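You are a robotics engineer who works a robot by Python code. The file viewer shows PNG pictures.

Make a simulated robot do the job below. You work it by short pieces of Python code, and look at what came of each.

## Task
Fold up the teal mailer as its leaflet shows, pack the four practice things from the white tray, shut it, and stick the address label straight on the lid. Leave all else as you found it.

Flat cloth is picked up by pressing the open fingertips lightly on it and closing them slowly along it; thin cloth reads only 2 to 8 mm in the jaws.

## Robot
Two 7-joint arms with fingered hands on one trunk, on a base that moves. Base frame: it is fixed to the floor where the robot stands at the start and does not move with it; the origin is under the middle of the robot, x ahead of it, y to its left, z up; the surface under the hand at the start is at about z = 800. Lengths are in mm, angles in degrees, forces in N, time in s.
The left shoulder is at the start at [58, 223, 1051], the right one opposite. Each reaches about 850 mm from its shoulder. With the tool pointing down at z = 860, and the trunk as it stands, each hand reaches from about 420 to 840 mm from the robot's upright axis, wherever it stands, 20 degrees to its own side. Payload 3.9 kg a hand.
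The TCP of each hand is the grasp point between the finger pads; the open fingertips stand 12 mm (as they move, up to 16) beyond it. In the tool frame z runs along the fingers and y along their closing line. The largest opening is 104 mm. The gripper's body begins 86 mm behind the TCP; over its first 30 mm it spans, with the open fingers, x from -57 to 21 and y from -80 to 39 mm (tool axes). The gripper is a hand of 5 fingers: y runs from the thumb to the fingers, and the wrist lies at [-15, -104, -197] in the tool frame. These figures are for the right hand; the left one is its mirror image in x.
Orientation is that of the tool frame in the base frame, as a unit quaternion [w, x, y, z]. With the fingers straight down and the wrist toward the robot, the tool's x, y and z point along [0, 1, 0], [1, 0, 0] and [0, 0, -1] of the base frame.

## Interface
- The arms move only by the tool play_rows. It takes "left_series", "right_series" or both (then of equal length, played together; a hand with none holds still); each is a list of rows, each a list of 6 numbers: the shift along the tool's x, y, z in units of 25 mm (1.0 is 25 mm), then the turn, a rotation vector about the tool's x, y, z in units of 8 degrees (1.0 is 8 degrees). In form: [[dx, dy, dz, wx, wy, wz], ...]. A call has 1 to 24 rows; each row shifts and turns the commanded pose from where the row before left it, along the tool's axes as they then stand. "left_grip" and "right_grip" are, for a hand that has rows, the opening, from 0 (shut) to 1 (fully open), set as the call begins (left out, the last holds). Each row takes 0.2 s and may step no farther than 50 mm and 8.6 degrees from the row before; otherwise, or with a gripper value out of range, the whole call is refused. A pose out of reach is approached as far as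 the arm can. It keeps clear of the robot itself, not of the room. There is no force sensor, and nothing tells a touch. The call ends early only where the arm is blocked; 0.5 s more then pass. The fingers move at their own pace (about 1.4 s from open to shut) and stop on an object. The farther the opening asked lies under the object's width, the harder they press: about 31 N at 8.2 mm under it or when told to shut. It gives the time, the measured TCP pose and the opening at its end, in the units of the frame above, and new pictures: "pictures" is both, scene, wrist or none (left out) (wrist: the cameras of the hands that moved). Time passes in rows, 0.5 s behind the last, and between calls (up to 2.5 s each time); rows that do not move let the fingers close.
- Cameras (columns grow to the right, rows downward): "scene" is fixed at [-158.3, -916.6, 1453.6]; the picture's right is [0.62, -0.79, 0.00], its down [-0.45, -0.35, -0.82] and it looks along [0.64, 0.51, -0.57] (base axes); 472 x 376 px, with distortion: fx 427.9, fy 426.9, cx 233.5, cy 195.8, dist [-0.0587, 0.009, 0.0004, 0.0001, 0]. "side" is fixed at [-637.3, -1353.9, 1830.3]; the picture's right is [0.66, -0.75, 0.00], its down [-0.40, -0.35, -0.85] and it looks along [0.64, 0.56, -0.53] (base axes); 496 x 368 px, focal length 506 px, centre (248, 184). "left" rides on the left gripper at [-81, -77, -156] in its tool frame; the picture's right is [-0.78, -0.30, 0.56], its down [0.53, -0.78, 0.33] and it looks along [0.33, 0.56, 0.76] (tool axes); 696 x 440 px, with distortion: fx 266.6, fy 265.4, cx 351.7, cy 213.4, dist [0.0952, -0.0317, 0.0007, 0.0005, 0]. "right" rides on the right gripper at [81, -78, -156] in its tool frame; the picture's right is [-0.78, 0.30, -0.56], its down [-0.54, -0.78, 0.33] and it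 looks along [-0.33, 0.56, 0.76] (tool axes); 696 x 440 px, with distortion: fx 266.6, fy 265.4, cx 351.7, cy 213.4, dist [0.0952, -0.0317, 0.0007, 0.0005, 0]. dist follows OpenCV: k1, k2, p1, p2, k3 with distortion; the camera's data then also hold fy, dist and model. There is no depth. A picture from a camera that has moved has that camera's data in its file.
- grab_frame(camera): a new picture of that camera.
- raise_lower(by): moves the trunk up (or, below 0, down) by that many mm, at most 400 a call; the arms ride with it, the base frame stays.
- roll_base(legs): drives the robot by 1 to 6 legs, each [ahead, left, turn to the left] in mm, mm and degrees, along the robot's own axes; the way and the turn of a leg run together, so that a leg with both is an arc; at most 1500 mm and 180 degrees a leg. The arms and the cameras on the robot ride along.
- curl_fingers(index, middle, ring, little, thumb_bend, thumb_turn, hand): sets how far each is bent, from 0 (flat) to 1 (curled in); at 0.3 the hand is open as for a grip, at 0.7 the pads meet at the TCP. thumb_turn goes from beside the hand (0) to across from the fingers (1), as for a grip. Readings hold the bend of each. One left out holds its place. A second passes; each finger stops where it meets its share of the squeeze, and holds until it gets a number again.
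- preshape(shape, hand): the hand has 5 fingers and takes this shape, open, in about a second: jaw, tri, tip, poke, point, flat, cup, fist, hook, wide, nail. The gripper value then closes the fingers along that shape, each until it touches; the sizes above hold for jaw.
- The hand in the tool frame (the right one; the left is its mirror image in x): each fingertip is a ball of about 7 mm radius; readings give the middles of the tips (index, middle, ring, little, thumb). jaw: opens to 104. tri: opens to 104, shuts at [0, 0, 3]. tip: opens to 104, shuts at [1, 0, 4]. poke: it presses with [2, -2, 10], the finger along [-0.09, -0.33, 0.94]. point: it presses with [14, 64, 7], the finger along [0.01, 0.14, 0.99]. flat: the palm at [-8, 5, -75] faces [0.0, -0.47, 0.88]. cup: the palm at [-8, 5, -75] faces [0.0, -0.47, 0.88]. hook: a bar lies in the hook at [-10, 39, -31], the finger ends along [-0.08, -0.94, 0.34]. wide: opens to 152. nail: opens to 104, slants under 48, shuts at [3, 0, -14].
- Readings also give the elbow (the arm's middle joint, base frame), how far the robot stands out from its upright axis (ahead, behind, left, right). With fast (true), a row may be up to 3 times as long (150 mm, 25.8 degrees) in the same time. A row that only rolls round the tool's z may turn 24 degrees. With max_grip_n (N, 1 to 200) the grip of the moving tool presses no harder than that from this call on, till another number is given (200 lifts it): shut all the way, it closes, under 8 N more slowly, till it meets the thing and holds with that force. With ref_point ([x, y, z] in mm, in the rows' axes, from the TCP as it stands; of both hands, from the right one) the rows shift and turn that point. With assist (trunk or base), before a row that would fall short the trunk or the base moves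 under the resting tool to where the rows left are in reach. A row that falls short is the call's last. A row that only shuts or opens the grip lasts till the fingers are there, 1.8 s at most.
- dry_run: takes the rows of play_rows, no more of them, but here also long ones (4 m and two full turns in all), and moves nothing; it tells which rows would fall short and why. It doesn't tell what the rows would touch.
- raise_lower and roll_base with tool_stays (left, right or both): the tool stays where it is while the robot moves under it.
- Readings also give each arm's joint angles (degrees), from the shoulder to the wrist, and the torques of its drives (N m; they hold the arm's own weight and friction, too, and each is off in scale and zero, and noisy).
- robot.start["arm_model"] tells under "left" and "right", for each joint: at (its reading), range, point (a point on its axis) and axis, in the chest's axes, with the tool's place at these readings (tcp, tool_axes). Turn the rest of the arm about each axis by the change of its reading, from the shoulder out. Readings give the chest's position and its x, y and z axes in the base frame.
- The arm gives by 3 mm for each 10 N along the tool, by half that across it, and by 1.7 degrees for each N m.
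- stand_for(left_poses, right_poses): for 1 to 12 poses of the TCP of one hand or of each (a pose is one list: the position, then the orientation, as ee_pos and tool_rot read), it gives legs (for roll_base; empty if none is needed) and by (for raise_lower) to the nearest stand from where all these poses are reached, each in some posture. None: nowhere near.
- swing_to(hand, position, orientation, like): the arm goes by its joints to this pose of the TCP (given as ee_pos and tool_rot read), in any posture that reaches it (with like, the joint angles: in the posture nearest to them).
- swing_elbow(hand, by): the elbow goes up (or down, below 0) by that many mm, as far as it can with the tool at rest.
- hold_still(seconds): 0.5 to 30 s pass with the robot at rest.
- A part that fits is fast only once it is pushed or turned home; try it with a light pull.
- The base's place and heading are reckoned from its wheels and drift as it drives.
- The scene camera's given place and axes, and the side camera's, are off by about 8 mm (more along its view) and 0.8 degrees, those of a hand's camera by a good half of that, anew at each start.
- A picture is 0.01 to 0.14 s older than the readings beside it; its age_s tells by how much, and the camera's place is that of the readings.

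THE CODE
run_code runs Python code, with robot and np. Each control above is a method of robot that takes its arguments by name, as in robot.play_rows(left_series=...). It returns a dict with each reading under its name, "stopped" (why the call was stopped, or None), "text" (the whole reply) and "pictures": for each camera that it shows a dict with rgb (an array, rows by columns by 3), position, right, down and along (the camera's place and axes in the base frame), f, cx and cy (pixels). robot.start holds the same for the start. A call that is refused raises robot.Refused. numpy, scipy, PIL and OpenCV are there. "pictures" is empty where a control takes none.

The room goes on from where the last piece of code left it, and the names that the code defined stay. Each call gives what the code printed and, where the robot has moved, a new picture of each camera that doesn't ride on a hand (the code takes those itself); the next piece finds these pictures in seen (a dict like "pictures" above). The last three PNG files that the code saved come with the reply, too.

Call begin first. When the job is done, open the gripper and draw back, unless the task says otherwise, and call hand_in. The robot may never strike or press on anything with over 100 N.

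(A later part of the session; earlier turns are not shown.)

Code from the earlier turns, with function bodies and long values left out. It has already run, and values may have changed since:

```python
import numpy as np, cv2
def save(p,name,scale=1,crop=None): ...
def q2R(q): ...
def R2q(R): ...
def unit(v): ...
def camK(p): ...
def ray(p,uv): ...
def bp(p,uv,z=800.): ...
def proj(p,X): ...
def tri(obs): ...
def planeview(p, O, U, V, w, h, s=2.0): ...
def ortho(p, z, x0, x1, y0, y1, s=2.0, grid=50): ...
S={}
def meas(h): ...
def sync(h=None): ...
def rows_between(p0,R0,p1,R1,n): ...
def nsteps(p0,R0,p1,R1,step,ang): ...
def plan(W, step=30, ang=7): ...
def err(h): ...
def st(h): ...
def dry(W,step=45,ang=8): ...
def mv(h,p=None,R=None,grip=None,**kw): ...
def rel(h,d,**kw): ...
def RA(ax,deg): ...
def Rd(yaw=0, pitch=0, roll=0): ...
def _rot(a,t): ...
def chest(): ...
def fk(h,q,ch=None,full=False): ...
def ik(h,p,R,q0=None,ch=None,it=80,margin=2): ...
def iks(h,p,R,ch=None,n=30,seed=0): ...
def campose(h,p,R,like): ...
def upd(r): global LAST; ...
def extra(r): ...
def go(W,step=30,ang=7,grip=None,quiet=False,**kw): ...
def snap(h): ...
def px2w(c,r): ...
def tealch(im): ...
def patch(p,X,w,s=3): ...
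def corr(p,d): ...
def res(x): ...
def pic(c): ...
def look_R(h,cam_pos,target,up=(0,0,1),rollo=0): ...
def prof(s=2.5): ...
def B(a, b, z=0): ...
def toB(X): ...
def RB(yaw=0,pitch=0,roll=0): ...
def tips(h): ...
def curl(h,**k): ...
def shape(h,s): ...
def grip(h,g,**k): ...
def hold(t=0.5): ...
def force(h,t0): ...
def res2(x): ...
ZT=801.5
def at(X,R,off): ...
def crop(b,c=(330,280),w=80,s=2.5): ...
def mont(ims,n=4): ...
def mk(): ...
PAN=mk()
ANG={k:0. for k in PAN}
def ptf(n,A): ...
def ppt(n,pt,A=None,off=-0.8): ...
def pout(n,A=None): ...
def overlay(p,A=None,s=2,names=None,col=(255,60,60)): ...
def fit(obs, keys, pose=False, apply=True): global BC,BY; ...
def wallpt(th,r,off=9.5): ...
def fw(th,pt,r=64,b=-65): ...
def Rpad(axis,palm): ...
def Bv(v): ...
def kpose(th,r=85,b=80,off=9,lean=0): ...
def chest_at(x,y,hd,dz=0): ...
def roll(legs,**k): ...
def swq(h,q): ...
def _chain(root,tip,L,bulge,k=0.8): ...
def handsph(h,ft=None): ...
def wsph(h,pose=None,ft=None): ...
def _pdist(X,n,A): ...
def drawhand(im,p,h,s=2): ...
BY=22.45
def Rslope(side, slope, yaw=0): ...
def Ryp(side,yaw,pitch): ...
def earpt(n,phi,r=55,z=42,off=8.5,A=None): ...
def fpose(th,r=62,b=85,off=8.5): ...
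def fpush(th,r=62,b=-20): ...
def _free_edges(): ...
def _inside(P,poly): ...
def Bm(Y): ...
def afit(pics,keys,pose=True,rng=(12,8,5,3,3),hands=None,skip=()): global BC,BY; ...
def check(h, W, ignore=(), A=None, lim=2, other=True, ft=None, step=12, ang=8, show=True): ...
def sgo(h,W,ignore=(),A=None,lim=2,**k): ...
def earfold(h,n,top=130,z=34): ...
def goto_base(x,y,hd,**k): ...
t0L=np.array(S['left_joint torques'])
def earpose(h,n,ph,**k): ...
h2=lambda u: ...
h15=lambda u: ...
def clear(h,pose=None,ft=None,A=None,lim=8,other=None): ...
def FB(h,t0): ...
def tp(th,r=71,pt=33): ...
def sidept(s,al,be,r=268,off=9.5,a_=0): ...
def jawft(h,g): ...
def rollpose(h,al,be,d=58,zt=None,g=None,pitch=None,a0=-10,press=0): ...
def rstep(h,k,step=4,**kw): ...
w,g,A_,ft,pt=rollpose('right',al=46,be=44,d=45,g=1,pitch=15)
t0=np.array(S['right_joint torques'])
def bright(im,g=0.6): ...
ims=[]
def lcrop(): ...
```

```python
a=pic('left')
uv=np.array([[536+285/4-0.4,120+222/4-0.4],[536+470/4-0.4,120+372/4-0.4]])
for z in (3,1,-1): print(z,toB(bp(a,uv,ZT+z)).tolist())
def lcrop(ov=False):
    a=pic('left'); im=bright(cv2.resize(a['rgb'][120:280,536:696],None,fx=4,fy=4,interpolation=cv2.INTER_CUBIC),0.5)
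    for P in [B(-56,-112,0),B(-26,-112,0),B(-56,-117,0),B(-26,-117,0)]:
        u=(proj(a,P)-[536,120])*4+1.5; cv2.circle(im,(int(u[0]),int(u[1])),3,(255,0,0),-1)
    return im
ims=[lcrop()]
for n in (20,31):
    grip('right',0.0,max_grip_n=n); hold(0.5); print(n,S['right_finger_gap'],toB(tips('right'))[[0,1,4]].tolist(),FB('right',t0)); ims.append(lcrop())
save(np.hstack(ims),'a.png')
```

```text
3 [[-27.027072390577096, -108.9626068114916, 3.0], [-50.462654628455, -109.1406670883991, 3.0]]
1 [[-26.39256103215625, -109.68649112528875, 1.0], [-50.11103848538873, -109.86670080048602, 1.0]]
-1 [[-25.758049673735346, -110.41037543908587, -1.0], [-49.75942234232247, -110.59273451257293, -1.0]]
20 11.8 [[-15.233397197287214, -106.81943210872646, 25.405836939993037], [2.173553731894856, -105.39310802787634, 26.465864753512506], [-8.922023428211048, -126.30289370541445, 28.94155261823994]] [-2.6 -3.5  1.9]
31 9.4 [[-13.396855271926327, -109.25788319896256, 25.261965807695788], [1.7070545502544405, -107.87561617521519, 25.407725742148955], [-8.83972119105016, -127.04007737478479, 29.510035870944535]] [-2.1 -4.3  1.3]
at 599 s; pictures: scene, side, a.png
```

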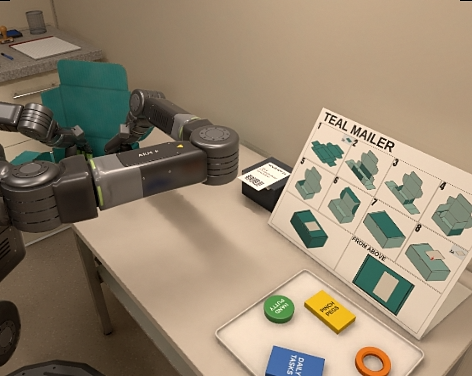

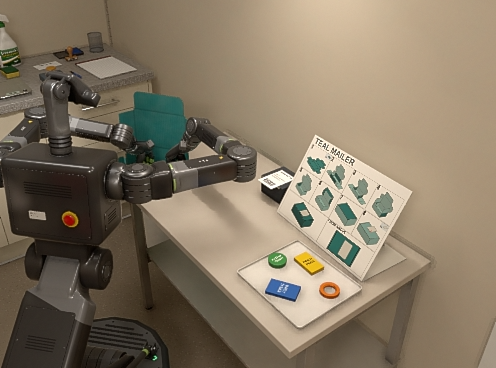

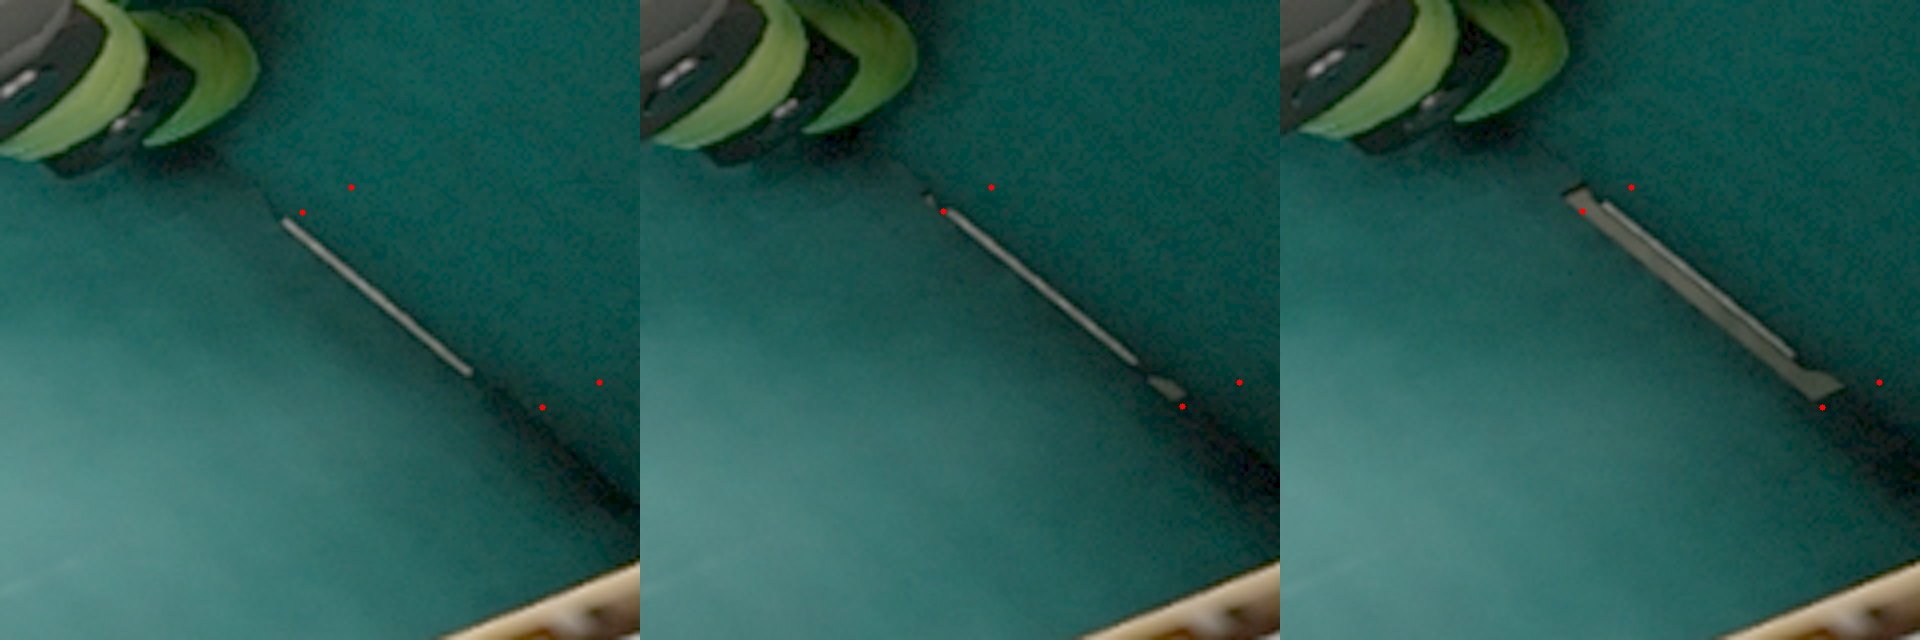

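```python
rel('right',(0,0,-4),step=1.5); print(FB('right',t0)); ims=[lcrop()]
rel('right',(0,0,3),step=1.5,quiet=True)
for g in (0.17,0.28):
    grip('right',g); hold(0.5); print(g,S['right_finger_gap'],toB(tips('right'))[[0,1,4]].round(1).tolist(),FB('right',t0)); ims.append(lcrop())
save(np.hstack(ims),'a.png'); save(bright(pic('right')['rgb']),'r.png',3,(150,60,550,400))
```

```text
right: p=[430.7 -66.1 830.2] err=[ 2.2 -1.9  2.9] rot_err=[-0.3 -0.3 -0.1] gap=9.4 q=[96, 58, -87, 104, 108, -65, -40] elb=[383, -429, 1038]
[-3.2 -5.5  7.7]
0.17 18.9 [[-14.2, -100.4, 24.6], [2.9, -99.8, 25.5], [-8.4, -133.4, 29.3]] [-1.6  0.4 -0.3]
0.28 30.5 [[-15.0, -94.3, 23.7], [2.6, -94.7, 24.2], [-8.8, -138.2, 29.5]] [-1.7  0.4 -0.2]
at 603 s; pictures: scene, side, a.png, r.png
```

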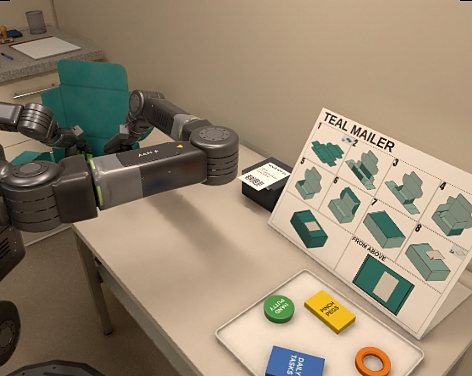

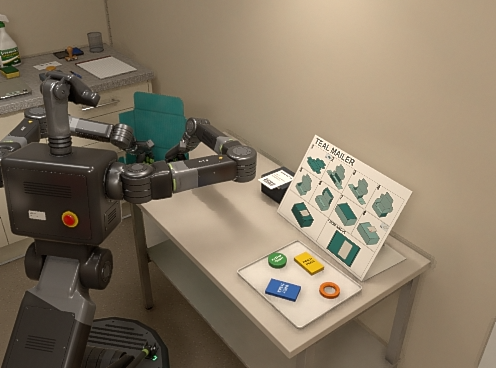

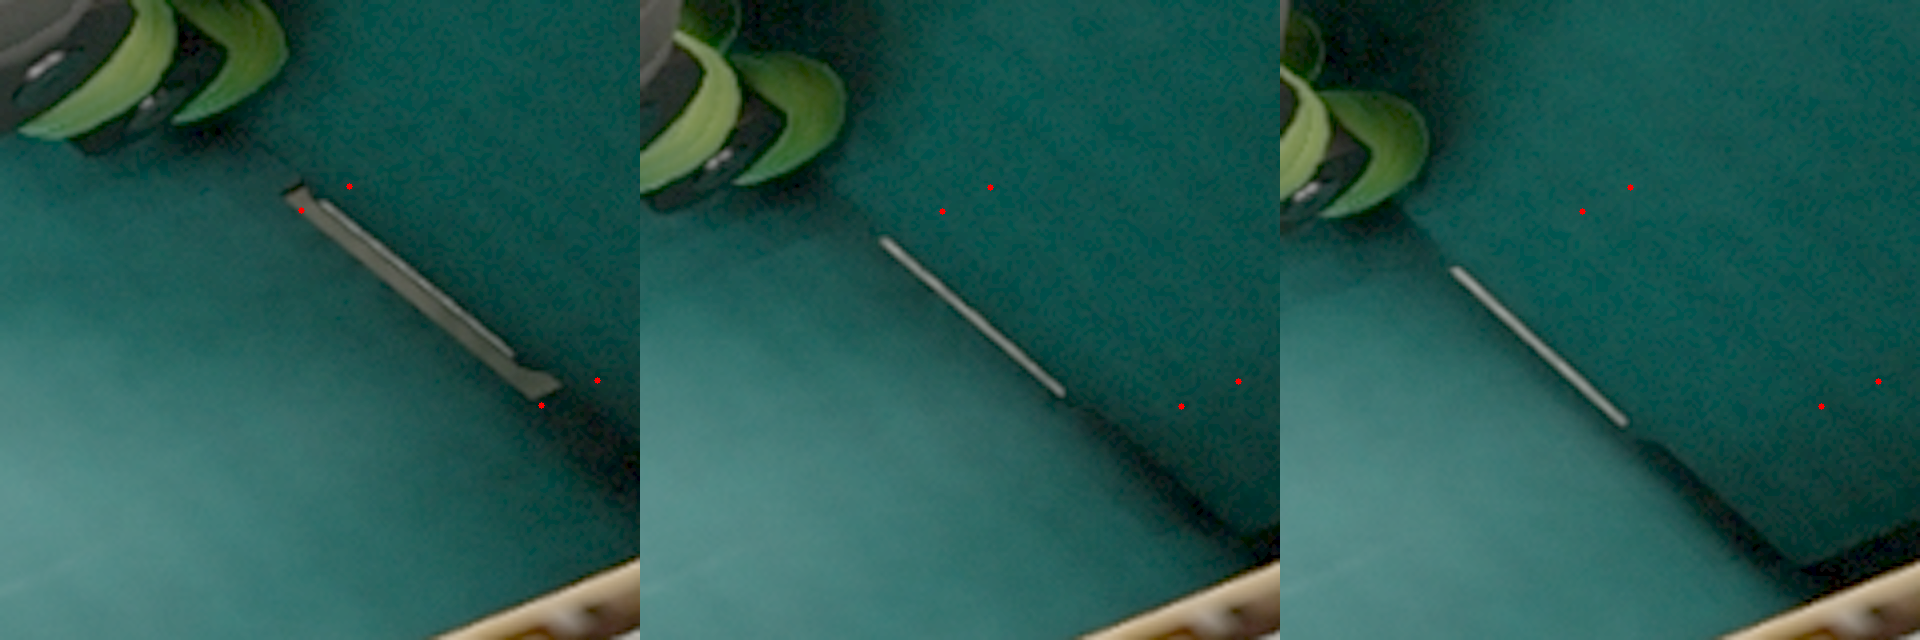

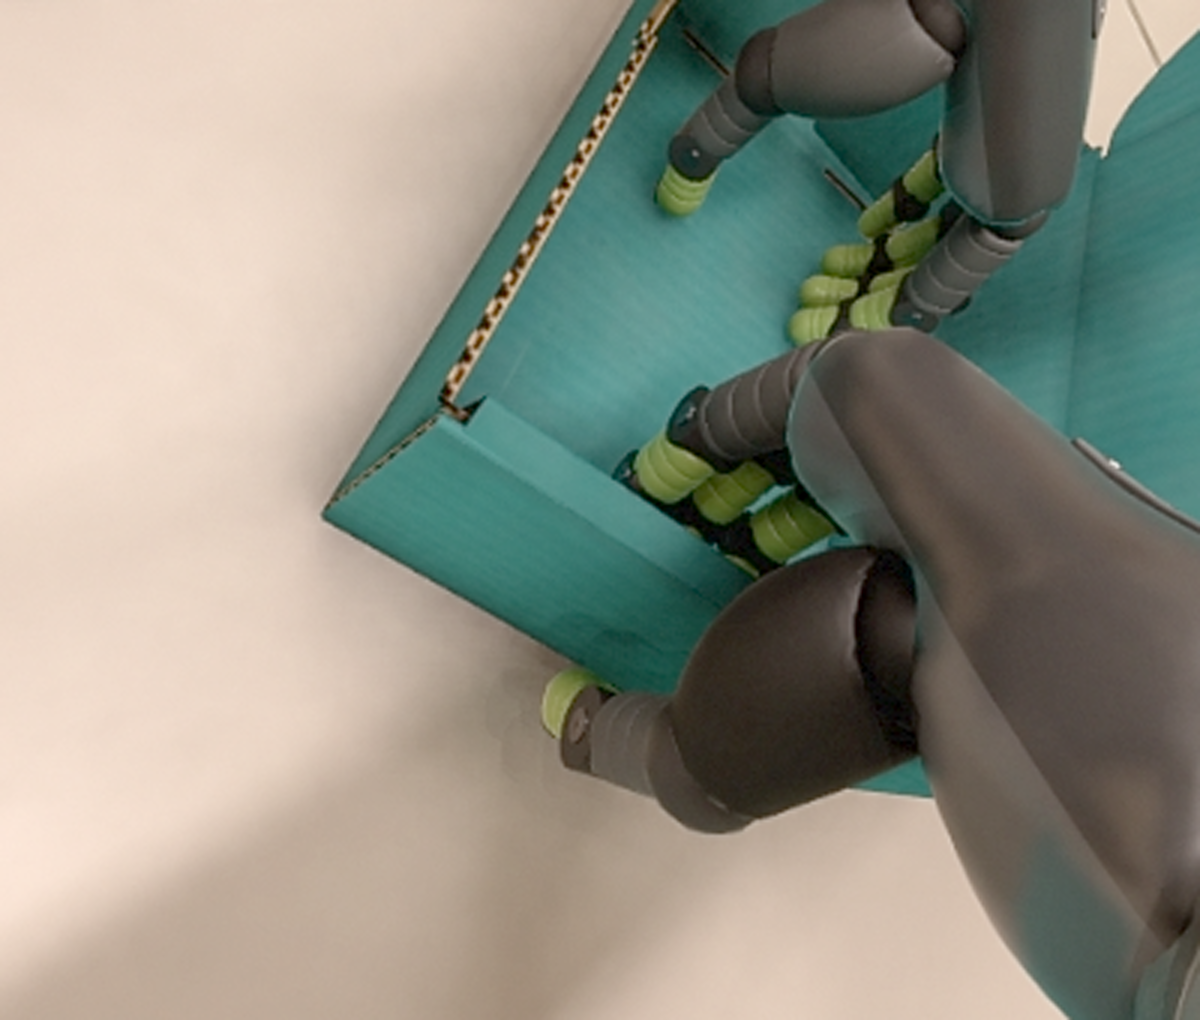

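```python
import os
print(os.listdir('.'))
print(ANG)
pl=pic('left');pr=pic('right')
save(pl,'a.png',2);save(pr,'b.png',2)
```

```text
['o3.png', 'now.json', '.link', 'r.png', 'lib3.py', '.new', 'a.png', 'lib4.py', '.mark', 'o0.png', 's.png', '.shown', 'lib6.py', 'o1.png', 'l0.png', 'l.png', 'lib2.py', 'printed.txt', 'lf.png', 'lib5.py', 'o2.png', 'r2.png', 'pics', 'lib1.py', 'r0.png', 'b.png']
{'base': 0.0, 'F': 88.3602967896233, 'K': 85.42727288738409, 'lid': 0.7872097169676634, 'T': 2.429522816841849, 'eFL': 91.0, 'eKL': 89.0, 'SL': 0.0, 'PL': 0.0, 'IL': 0.0, 'DL': 0.0, 'eFR': 90.51485909607857, 'eKR': 90.71963459017694, 'SR': 90, 'PR': 89.0, 'IR': 89.0, 'DR': 0.0}
at 603 s; pictures: a.png, b.png
```

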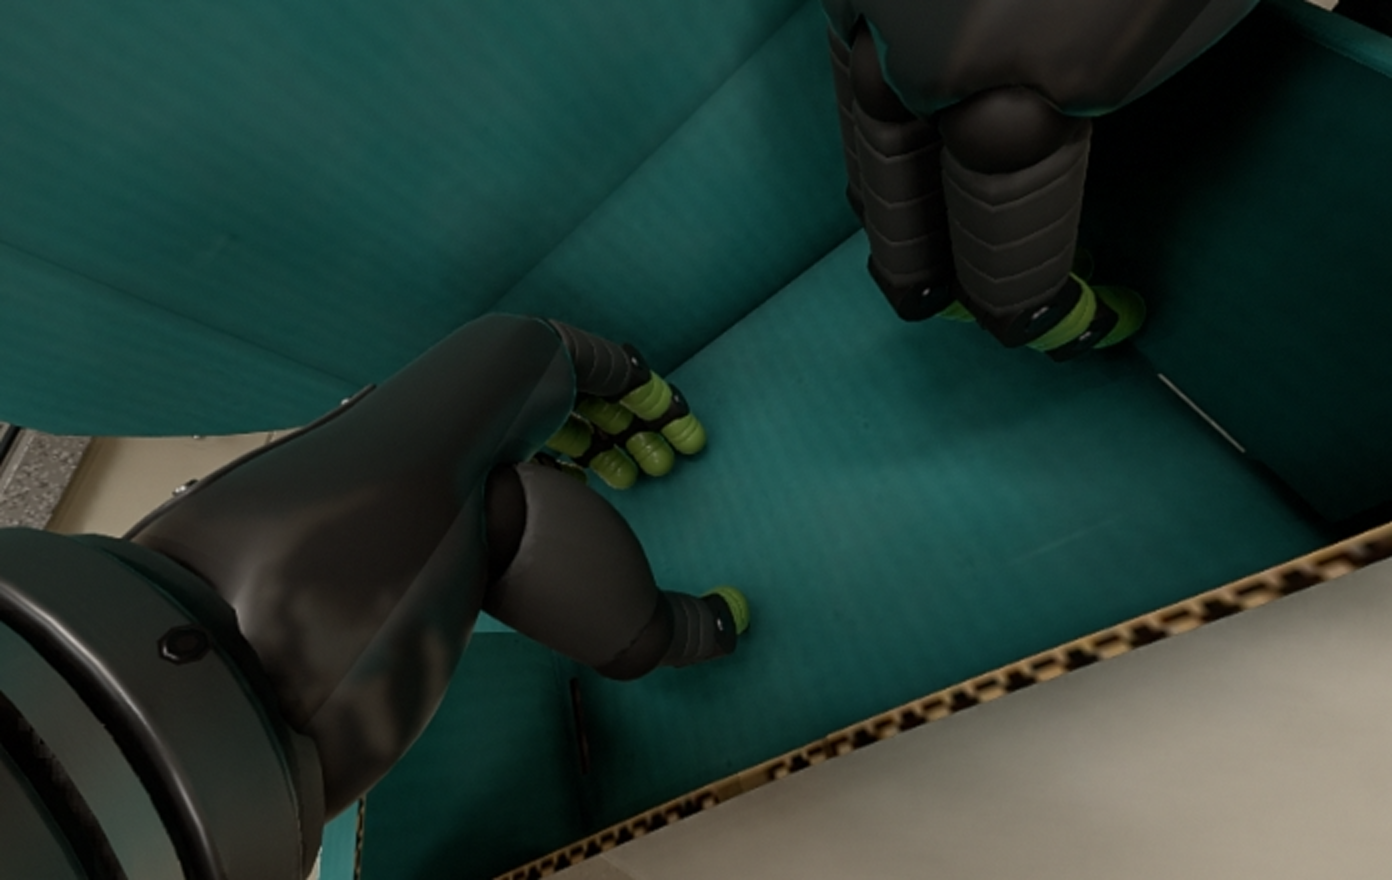

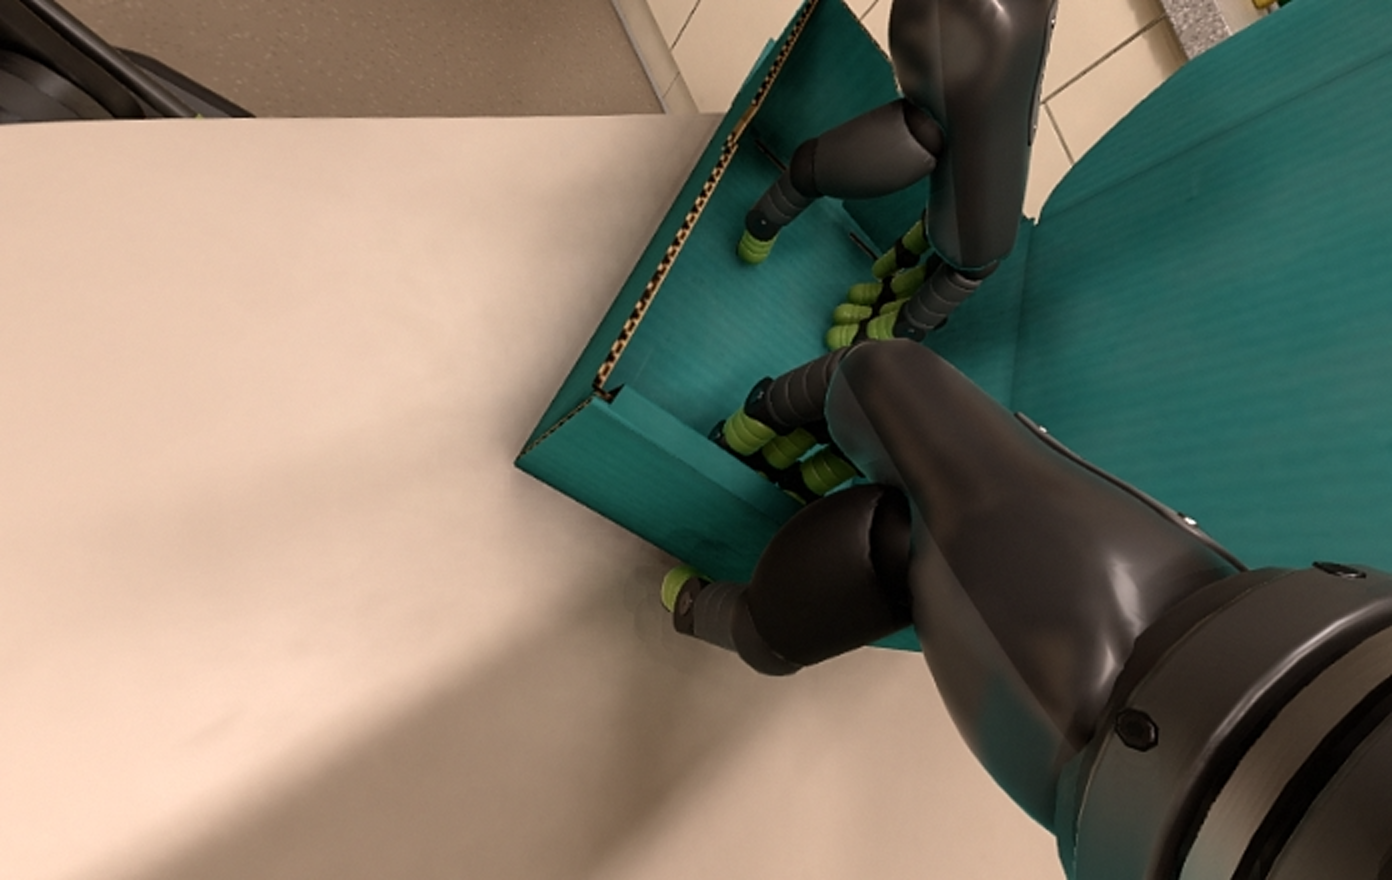

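```python
im=lcrop(); 
from PIL import Image
Image.fromarray(im).save('a.png')
c=bright(cv2.resize(pr['rgb'][160:280,250:420],None,fx=7,fy=7,interpolation=cv2.INTER_CUBIC),0.7)
Image.fromarray(c).save('b.png')
print(PAN['IR']); print(PAN['PR']); print(PAN['eFR'])
print(S.keys())
print(toB(tips('right')).round(1), FB('right',t0), FB('left',t0L))
print(os.listdir('pics')[:20])
```

```text
('PR', (0, -206), (0, -1), [(-73, -206), (-70.6, -282), (-55, -282), (-54, -285), (-28, -285), (-27, -282), (27, -282), (28, -285), (54, -285), (55, -282), (70.6, -282), (73, -206)])
('SR', (0, -199.4), (0, -1), [(-73, -199.4), (-73, -206), (73, -206), (73, -199.4)])
('F', (0, -118), (0, -1), [(-79, -118), (-79, -186), (-83, -190), (-137, -190), (-149.5, -165), (-152, -118)])
dict_keys(['stopped', 'text', 'time', 'left_ee_pos', 'left_tool_rot', 'left_finger_gap', 'left_shape', 'left_bend', 'left_fingertips', 'left_joint angles', 'left_joint torques', 'left_elbow', 'right_ee_pos', 'right_tool_rot', 'right_finger_gap', 'right_shape', 'right_bend', 'right_fingertips', 'right_joint angles', 'right_joint torques', 'right_elbow', 'trunk travel left (down, up)', 'robot x, y, heading', 'stands out', 'chest position', 'chest axes', 'pictures', 'arm_model', "right joints allow a turn about the tool's z of", 'right hand out of reach, approached as far as the arm can'])
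[[ -15.   -94.3   23.7]
 [   2.6  -94.7   24.2]
 [  18.6  -94.9   28.6]
 [  33.9  -90.8   40.3]
 [  -8.8 -138.2   29.5]] [-1.7  0.4 -0.2] [ 0.9  2.4 16.5]
['213_right.png', '147_right.json', '136_right.png', '001_scene.png', '576_scene.json', '221_right.png', '124_side.json', '273_left.json', '266_left.png', '609_left.json', '137_side.png', '522_right.json', '139_right.png', '392_side.png', '557_scene.json', '325_scene.png', '266_left.json', '106_side.png', '268_side.json', '100_scene.json']
at 603 s; pictures: a.png, b.png
```

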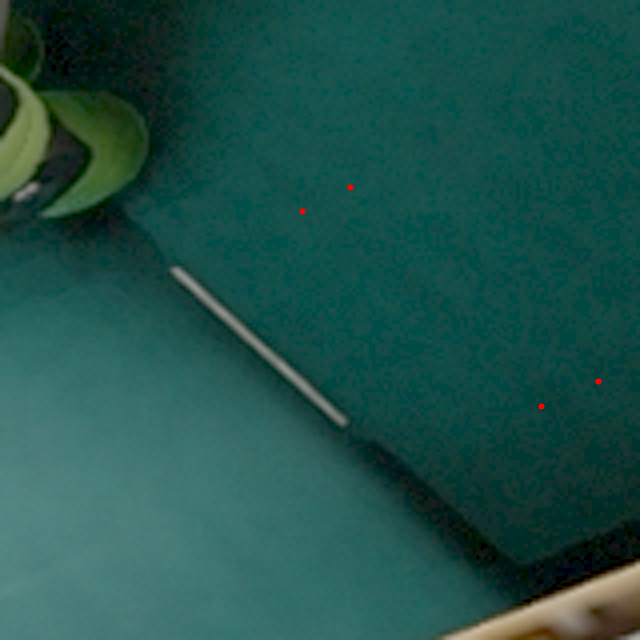

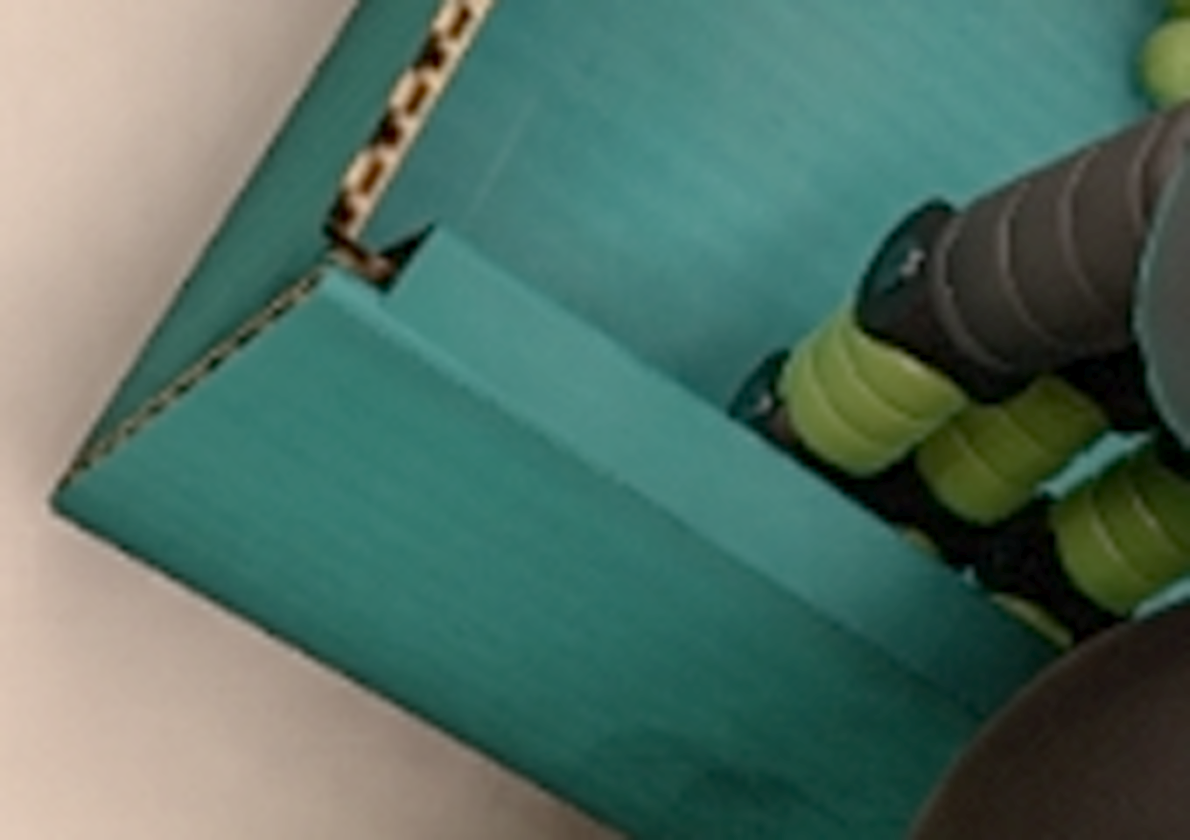

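```python
fs=sorted([f for f in os.listdir('pics') if f.endswith('left.png')],key=lambda f:int(f.split('_')[0]))
print(fs[-14:])
ims=[]
for f in fs[-9:-1]:
    a=np.array(Image.open('pics/'+f).convert('RGB'))
    im=bright(cv2.resize(a[140:260,576:696],None,fx=4,fy=4,interpolation=cv2.INTER_CUBIC),0.5).copy()
    cv2.putText(im,f,(5,20),0,0.6,(255,255,0),1); ims.append(im)
Image.fromarray(mont(ims,4)).save('a.png')
```

```text
['594_left.png', '596_left.png', '598_left.png', '602_left.png', '605_left.png', '608_left.png', '609_left.png', '612_left.png', '615_left.png', '618_left.png', '622_left.png', '625_left.png', '628_left.png', '630_left.png']
at 603 s; pictures: a.png
```

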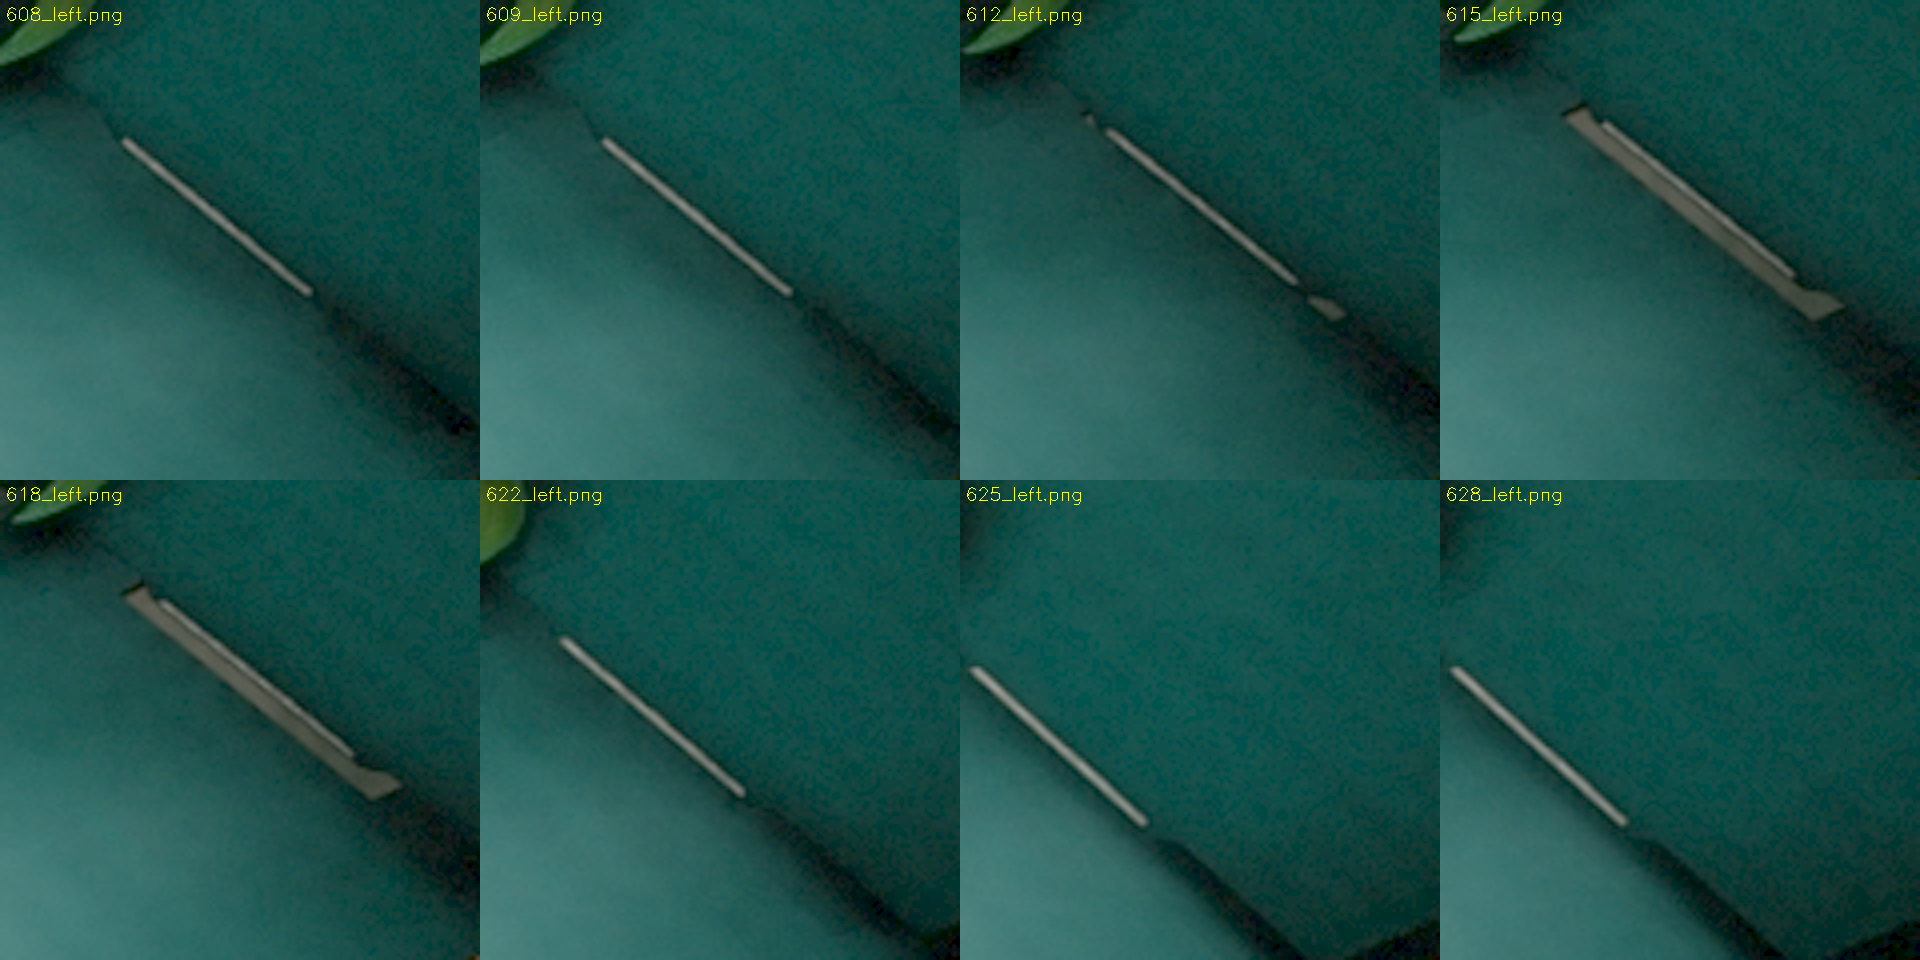

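```python
cp=toB(pl['position']); print('cam',cp)
def px(u,v): return np.array([576+(u-1.5)/4,140+(v-1.5)/4])
def bb(uv,z): return toB(bp(pl,uv,ZT+z)).round(1)
a615=np.array(Image.open('pics/615_left.png').convert('RGB'))
Image.fromarray(bright(cv2.resize(a615[155:230,600:690],None,fx=14,fy=14,interpolation=cv2.INTER_CUBIC),0.5)).save('a.png')
print('slot near',bb(px(125,114),0),bb(px(374,321),0),'far',bb(px(142,103),0),bb(px(404,306),0))
for n,e in {'609':((123,140),(312,294)),'612':((146,129),(338,283)),'615':((162,123),(355,277)),'622':((81,158),(265,316)),'628':((11,187),(188,346))}.items():
    for z in (-1,1,3): print(n,z,bb(px(*e[0]),z),bb(px(*e[1]),z))
```

```text
cam [-79.6 -48.9 168.8]
slot near [ -23.1 -112.3    0. ] [ -55.2 -112.     0. ] far [ -22.8 -114.3    0. ] [ -55.  -114.8    0. ]
609 -1 [ -25.5 -110.5   -1. ] [ -50.1 -110.6   -1. ]
609 1 [ -26.1 -109.7    1. ] [ -50.5 -109.8    1. ]
609 3 [ -26.8 -109.     3. ] [ -50.8 -109.1    3. ]
612 -1 [ -25.6 -112.8   -1. ] [ -50.2 -112.9   -1. ]
612 1 [ -26.2 -112.1    1. ] [ -50.5 -112.2    1. ]
612 3 [ -26.8 -111.3    3. ] [ -50.9 -111.4    3. ]
615 -1 [ -25.8 -114.3   -1. ] [ -50.3 -114.4   -1. ]
615 1 [ -26.4 -113.6    1. ] [ -50.7 -113.6    1. ]
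615 3 [ -27.1 -112.8    3. ] [ -51.  -112.8    3. ]
622 -1 [ -25.1 -106.2   -1. ] [ -50.2 -106.1   -1. ]
622 1 [ -25.8 -105.5    1. ] [ -50.5 -105.4    1. ]
622 3 [ -26.4 -104.8    3. ] [ -50.9 -104.7    3. ]
628 -1 [-24.3 -98.9  -1. ] [-49.8 -99.   -1. ]
628 1 [-25.  -98.3   1. ] [-50.2 -98.4   1. ]
628 3 [-25.7 -97.7   3. ] [-50.5 -97.8   3. ]
at 603 s; pictures: a.png
```

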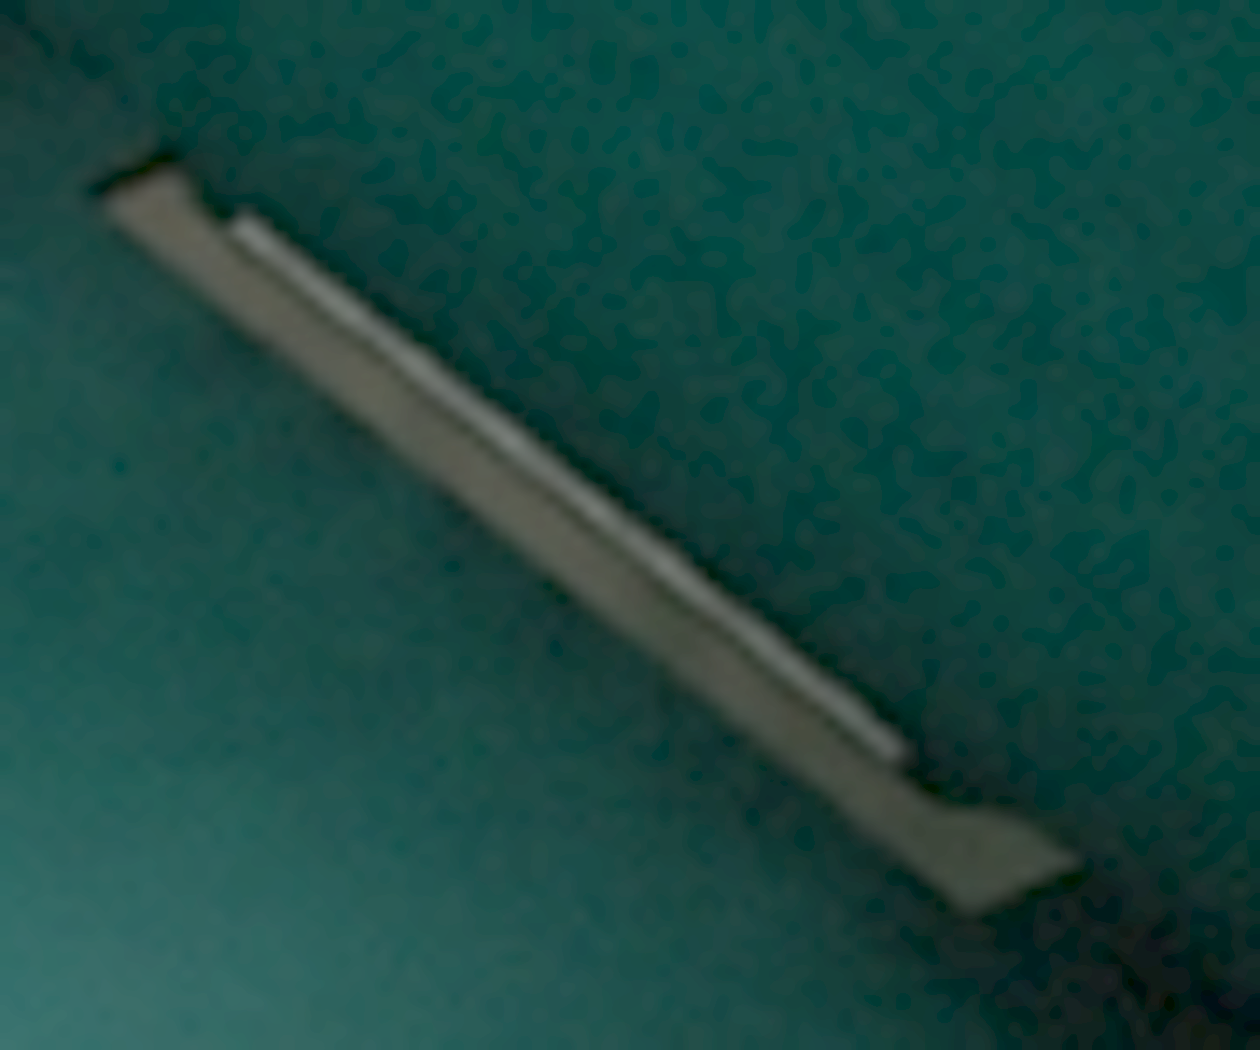

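```python
print(PAN['SR']); print('cam',toB(pr['position']))
import inspect
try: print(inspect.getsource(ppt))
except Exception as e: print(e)
s_=8; x0,y0=275,175
c=bright(cv2.resize(pr['rgb'][y0:y0+90,x0:x0+130],None,fx=s_,fy=s_,interpolation=cv2.INTER_CUBIC),0.7).copy()
def up(P): return tuple(((proj(pr,P)-[x0,y0]+0.5)*s_).astype(int))
for (p_,i_),col in zip([(105,62),(84,83),(62,105),(40,127)],[(255,0,255),(255,0,0),(255,255,0),(0,0,255)]):
    A={**ANG,'PR':p_,'IR':i_}
    pts=[ppt('PR',q,A,-1.6) for q in [(0,-199.4),(-73,-199.4),(-73,-206),(0,-206)]]
    print(p_,np.round(pts[1],1),np.round(pts[2],1),np.round(ppt('IR',(-41,-285),A,-0.8),1))
    for k in range(3): cv2.line(c,up(B(*pts[k])),up(B(*pts[k+1])),col,1)
Image.fromarray(c).save('b.png')
```

```text
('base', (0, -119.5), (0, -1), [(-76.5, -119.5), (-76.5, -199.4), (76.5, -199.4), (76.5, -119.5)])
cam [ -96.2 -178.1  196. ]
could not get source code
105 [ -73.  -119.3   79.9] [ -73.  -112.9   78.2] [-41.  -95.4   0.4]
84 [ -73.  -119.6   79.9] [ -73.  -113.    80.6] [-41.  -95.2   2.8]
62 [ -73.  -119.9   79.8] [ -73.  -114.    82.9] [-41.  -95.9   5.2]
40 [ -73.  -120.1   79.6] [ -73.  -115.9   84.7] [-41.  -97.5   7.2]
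at 603 s; pictures: b.png
```

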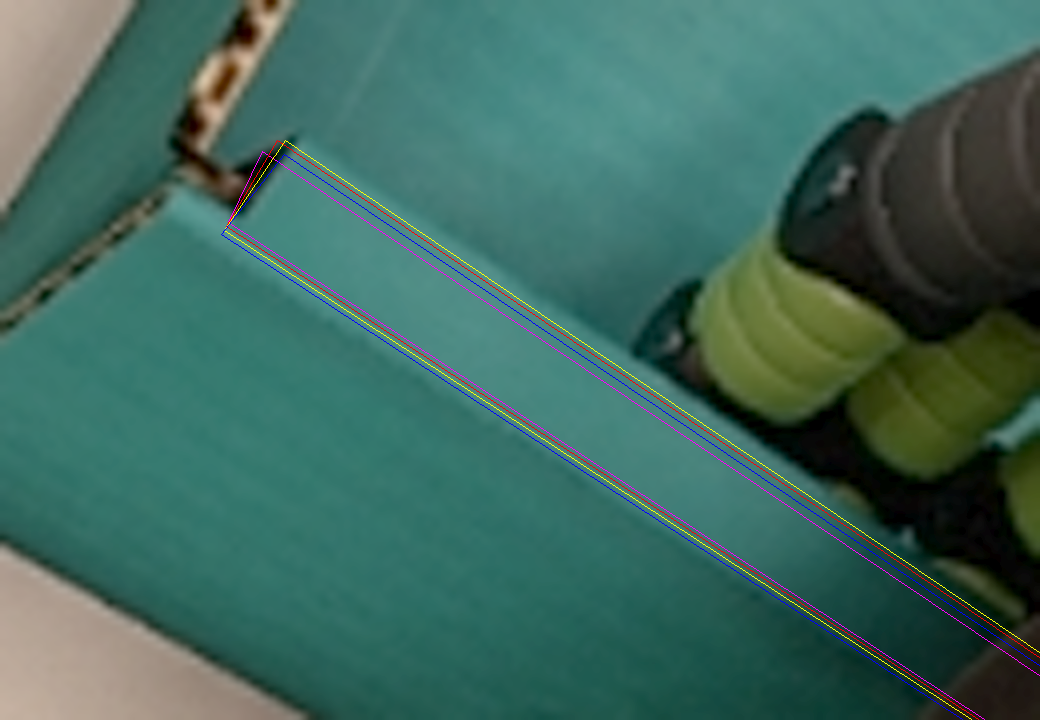

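```python
h='right'
R13=Ryp(h,90,13)
print(np.round(RA([0,0,1],-BY)@R13,2))
mv(h,B(-8,-115,28),R13,grip=0.2,step=4,ang=3,quiet=True); hold(0.5)
t0=np.array(S[h+'_joint torques']); print(toB(tips(h)).round(1),S[h+'_finger_gap'])
ims=[]
for z in (24,21,18,15,12):
    mv(h,B(-8,-115,z),R13,step=2,quiet=True)
    f=FB(h,t0); print(z,toB(meas(h)[0]).round(1),f,S[h+'_finger_gap'])
    if abs(f[2])>15: break
pr2=pic('right'); save(pr2,'b.png',2); Image.fromarray(lcrop()).save('a.png')
```

```text
[[-1.  -0.  -0. ]
 [-0.   1.   0.2]
 [ 0.   0.2 -1. ]]
[[ -11.8  -97.4   28.3]
 [   4.7  -97.5   29. ]
 [  22.6  -97.6   31.9]
 [  35.9  -97.9   44.5]
 [  -5.1 -132.7   21. ]] 21.4
24 [  -7.7 -115.3   22.8] [-0.8 -1.1  1.1] 22.1
21 [  -7.4 -115.    20.6] [-0.2 -0.6  0.6] 21.8
18 [  -6.  -113.6   17.9] [-0.5 -0.7  0.4] 21.5
15 [  -5.1 -115.6   15. ] [-0.7 -1.3  1.1] 20.8
12 [  -6.4 -115.9   13.9] [-1.3 -1.4  4.9] 21.8
at 610 s; pictures: scene, side, b.png, a.png
```

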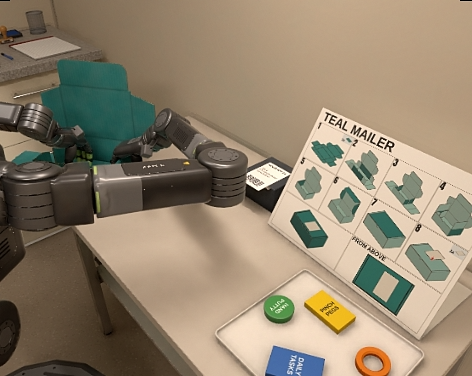

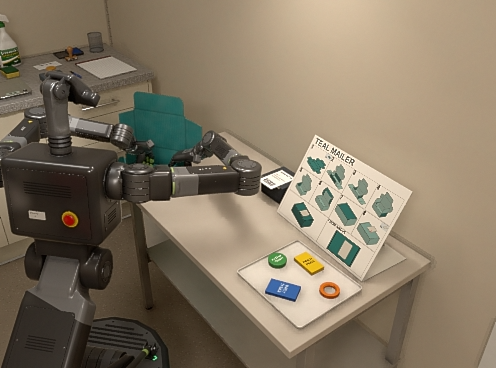

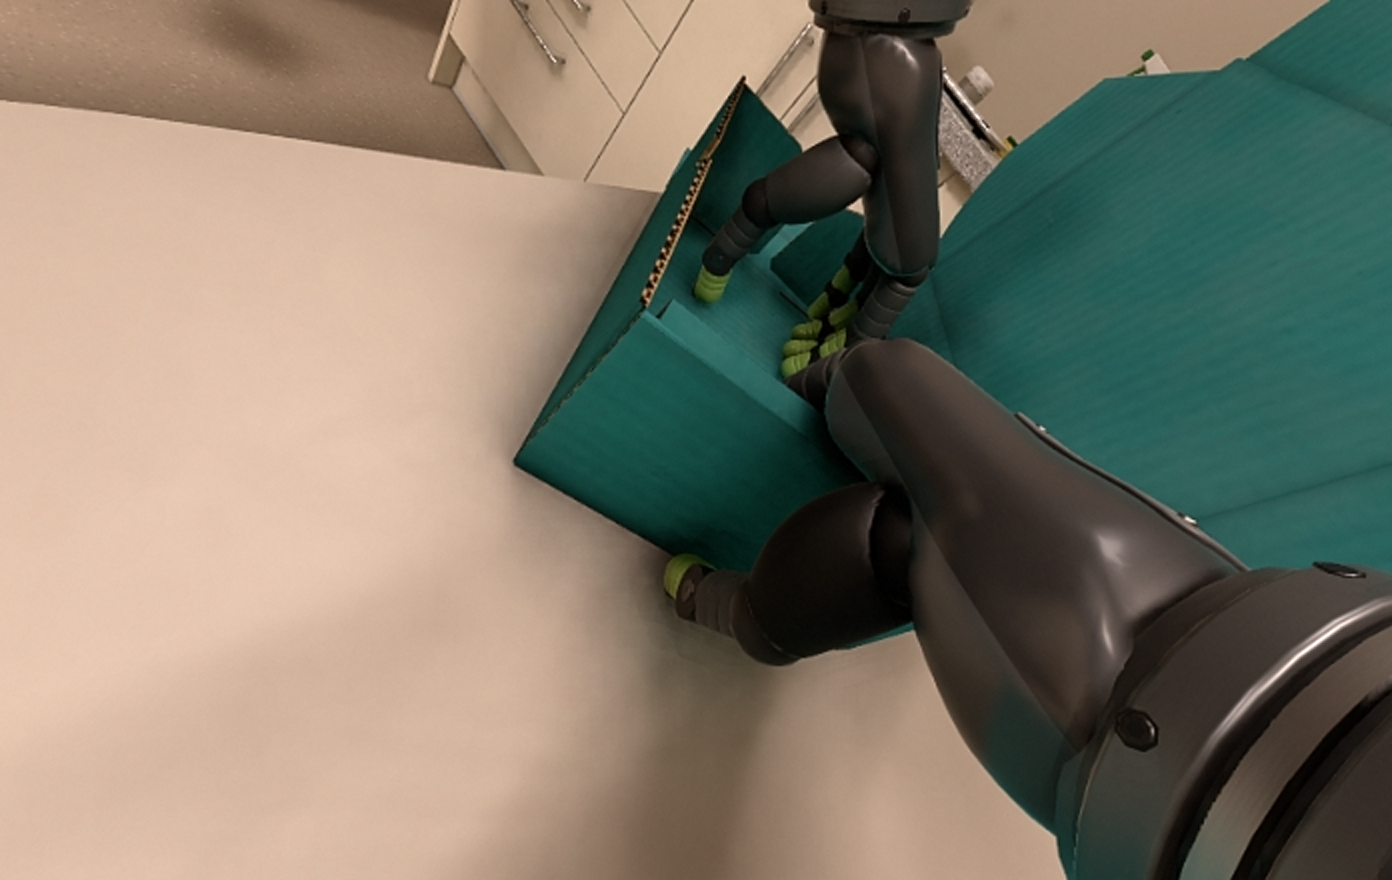

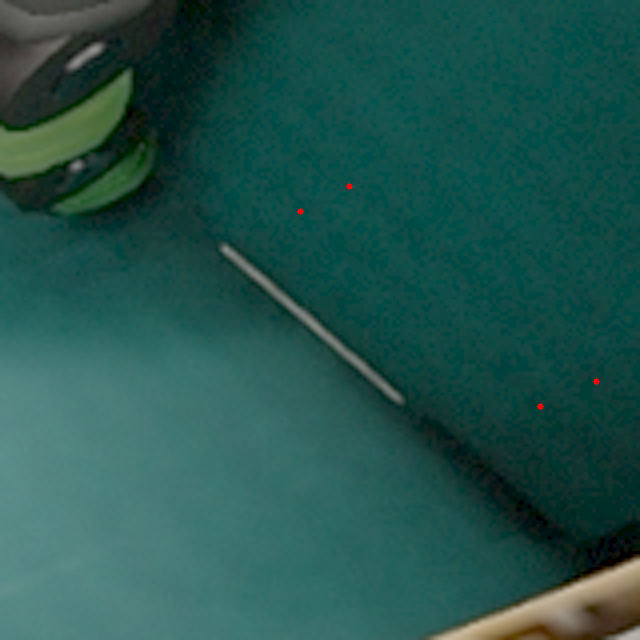

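```python
def lc2(txt=''):
    a=pic('left'); im=bright(cv2.resize(a['rgb'][150:270,576:696],None,fx=4,fy=4,interpolation=cv2.INTER_CUBIC),0.5).copy()
    cv2.putText(im,txt,(5,20),0,0.6,(255,255,0),1); return im
ims=[lc2('start')]
grip(h,0.0,max_grip_n=14); hold(1.0)
print(S[h+'_finger_gap'],FB(h,t0),toB(tips(h))[[0,1,4]].round(1).tolist()); ims.append(lc2('14N'))
for z in (9,6,3):
    mv(h,B(-8,-115,z),R13,step=2,quiet=True)
    f=FB(h,t0); print(z,toB(meas(h)[0]).round(1),f,S[h+'_finger_gap'],toB(tips(h))[[0,1,4]].round(1).tolist()); ims.append(lc2('z%d'%z))
    if abs(f[2])>28: break
Image.fromarray(mont(ims,3)).save('a.png'); pr2=pic('right'); save(pr2,'b.png',5,(270,110,450,260))
```

```text
13.4 [-0.8 -5.   1.1] [[-9.7, -105.3, 12.7], [6.8, -104.6, 13.7], [-4.2, -125.5, 9.0]]
9 [  -4.6 -114.7   13.3] [-2.1 -7.6  7.2] 13.1 [[-9.5, -107.5, 12.0], [6.9, -104.4, 13.4], [-4.1, -125.3, 8.7]]
6 [  -4.7 -114.8   13.2] [-0.4 -6.9 10.4] 13.0 [[-9.6, -107.6, 11.8], [6.8, -104.4, 13.4], [-4.2, -125.3, 8.6]]
3 [  -4.5 -114.9   13.1] [-1.2 -8.  14.9] 13.1 [[-10.2, -105.2, 11.7], [7.0, -104.5, 13.3], [-4.0, -125.4, 8.5]]
at 614 s; pictures: scene, side, a.png, b.png
```

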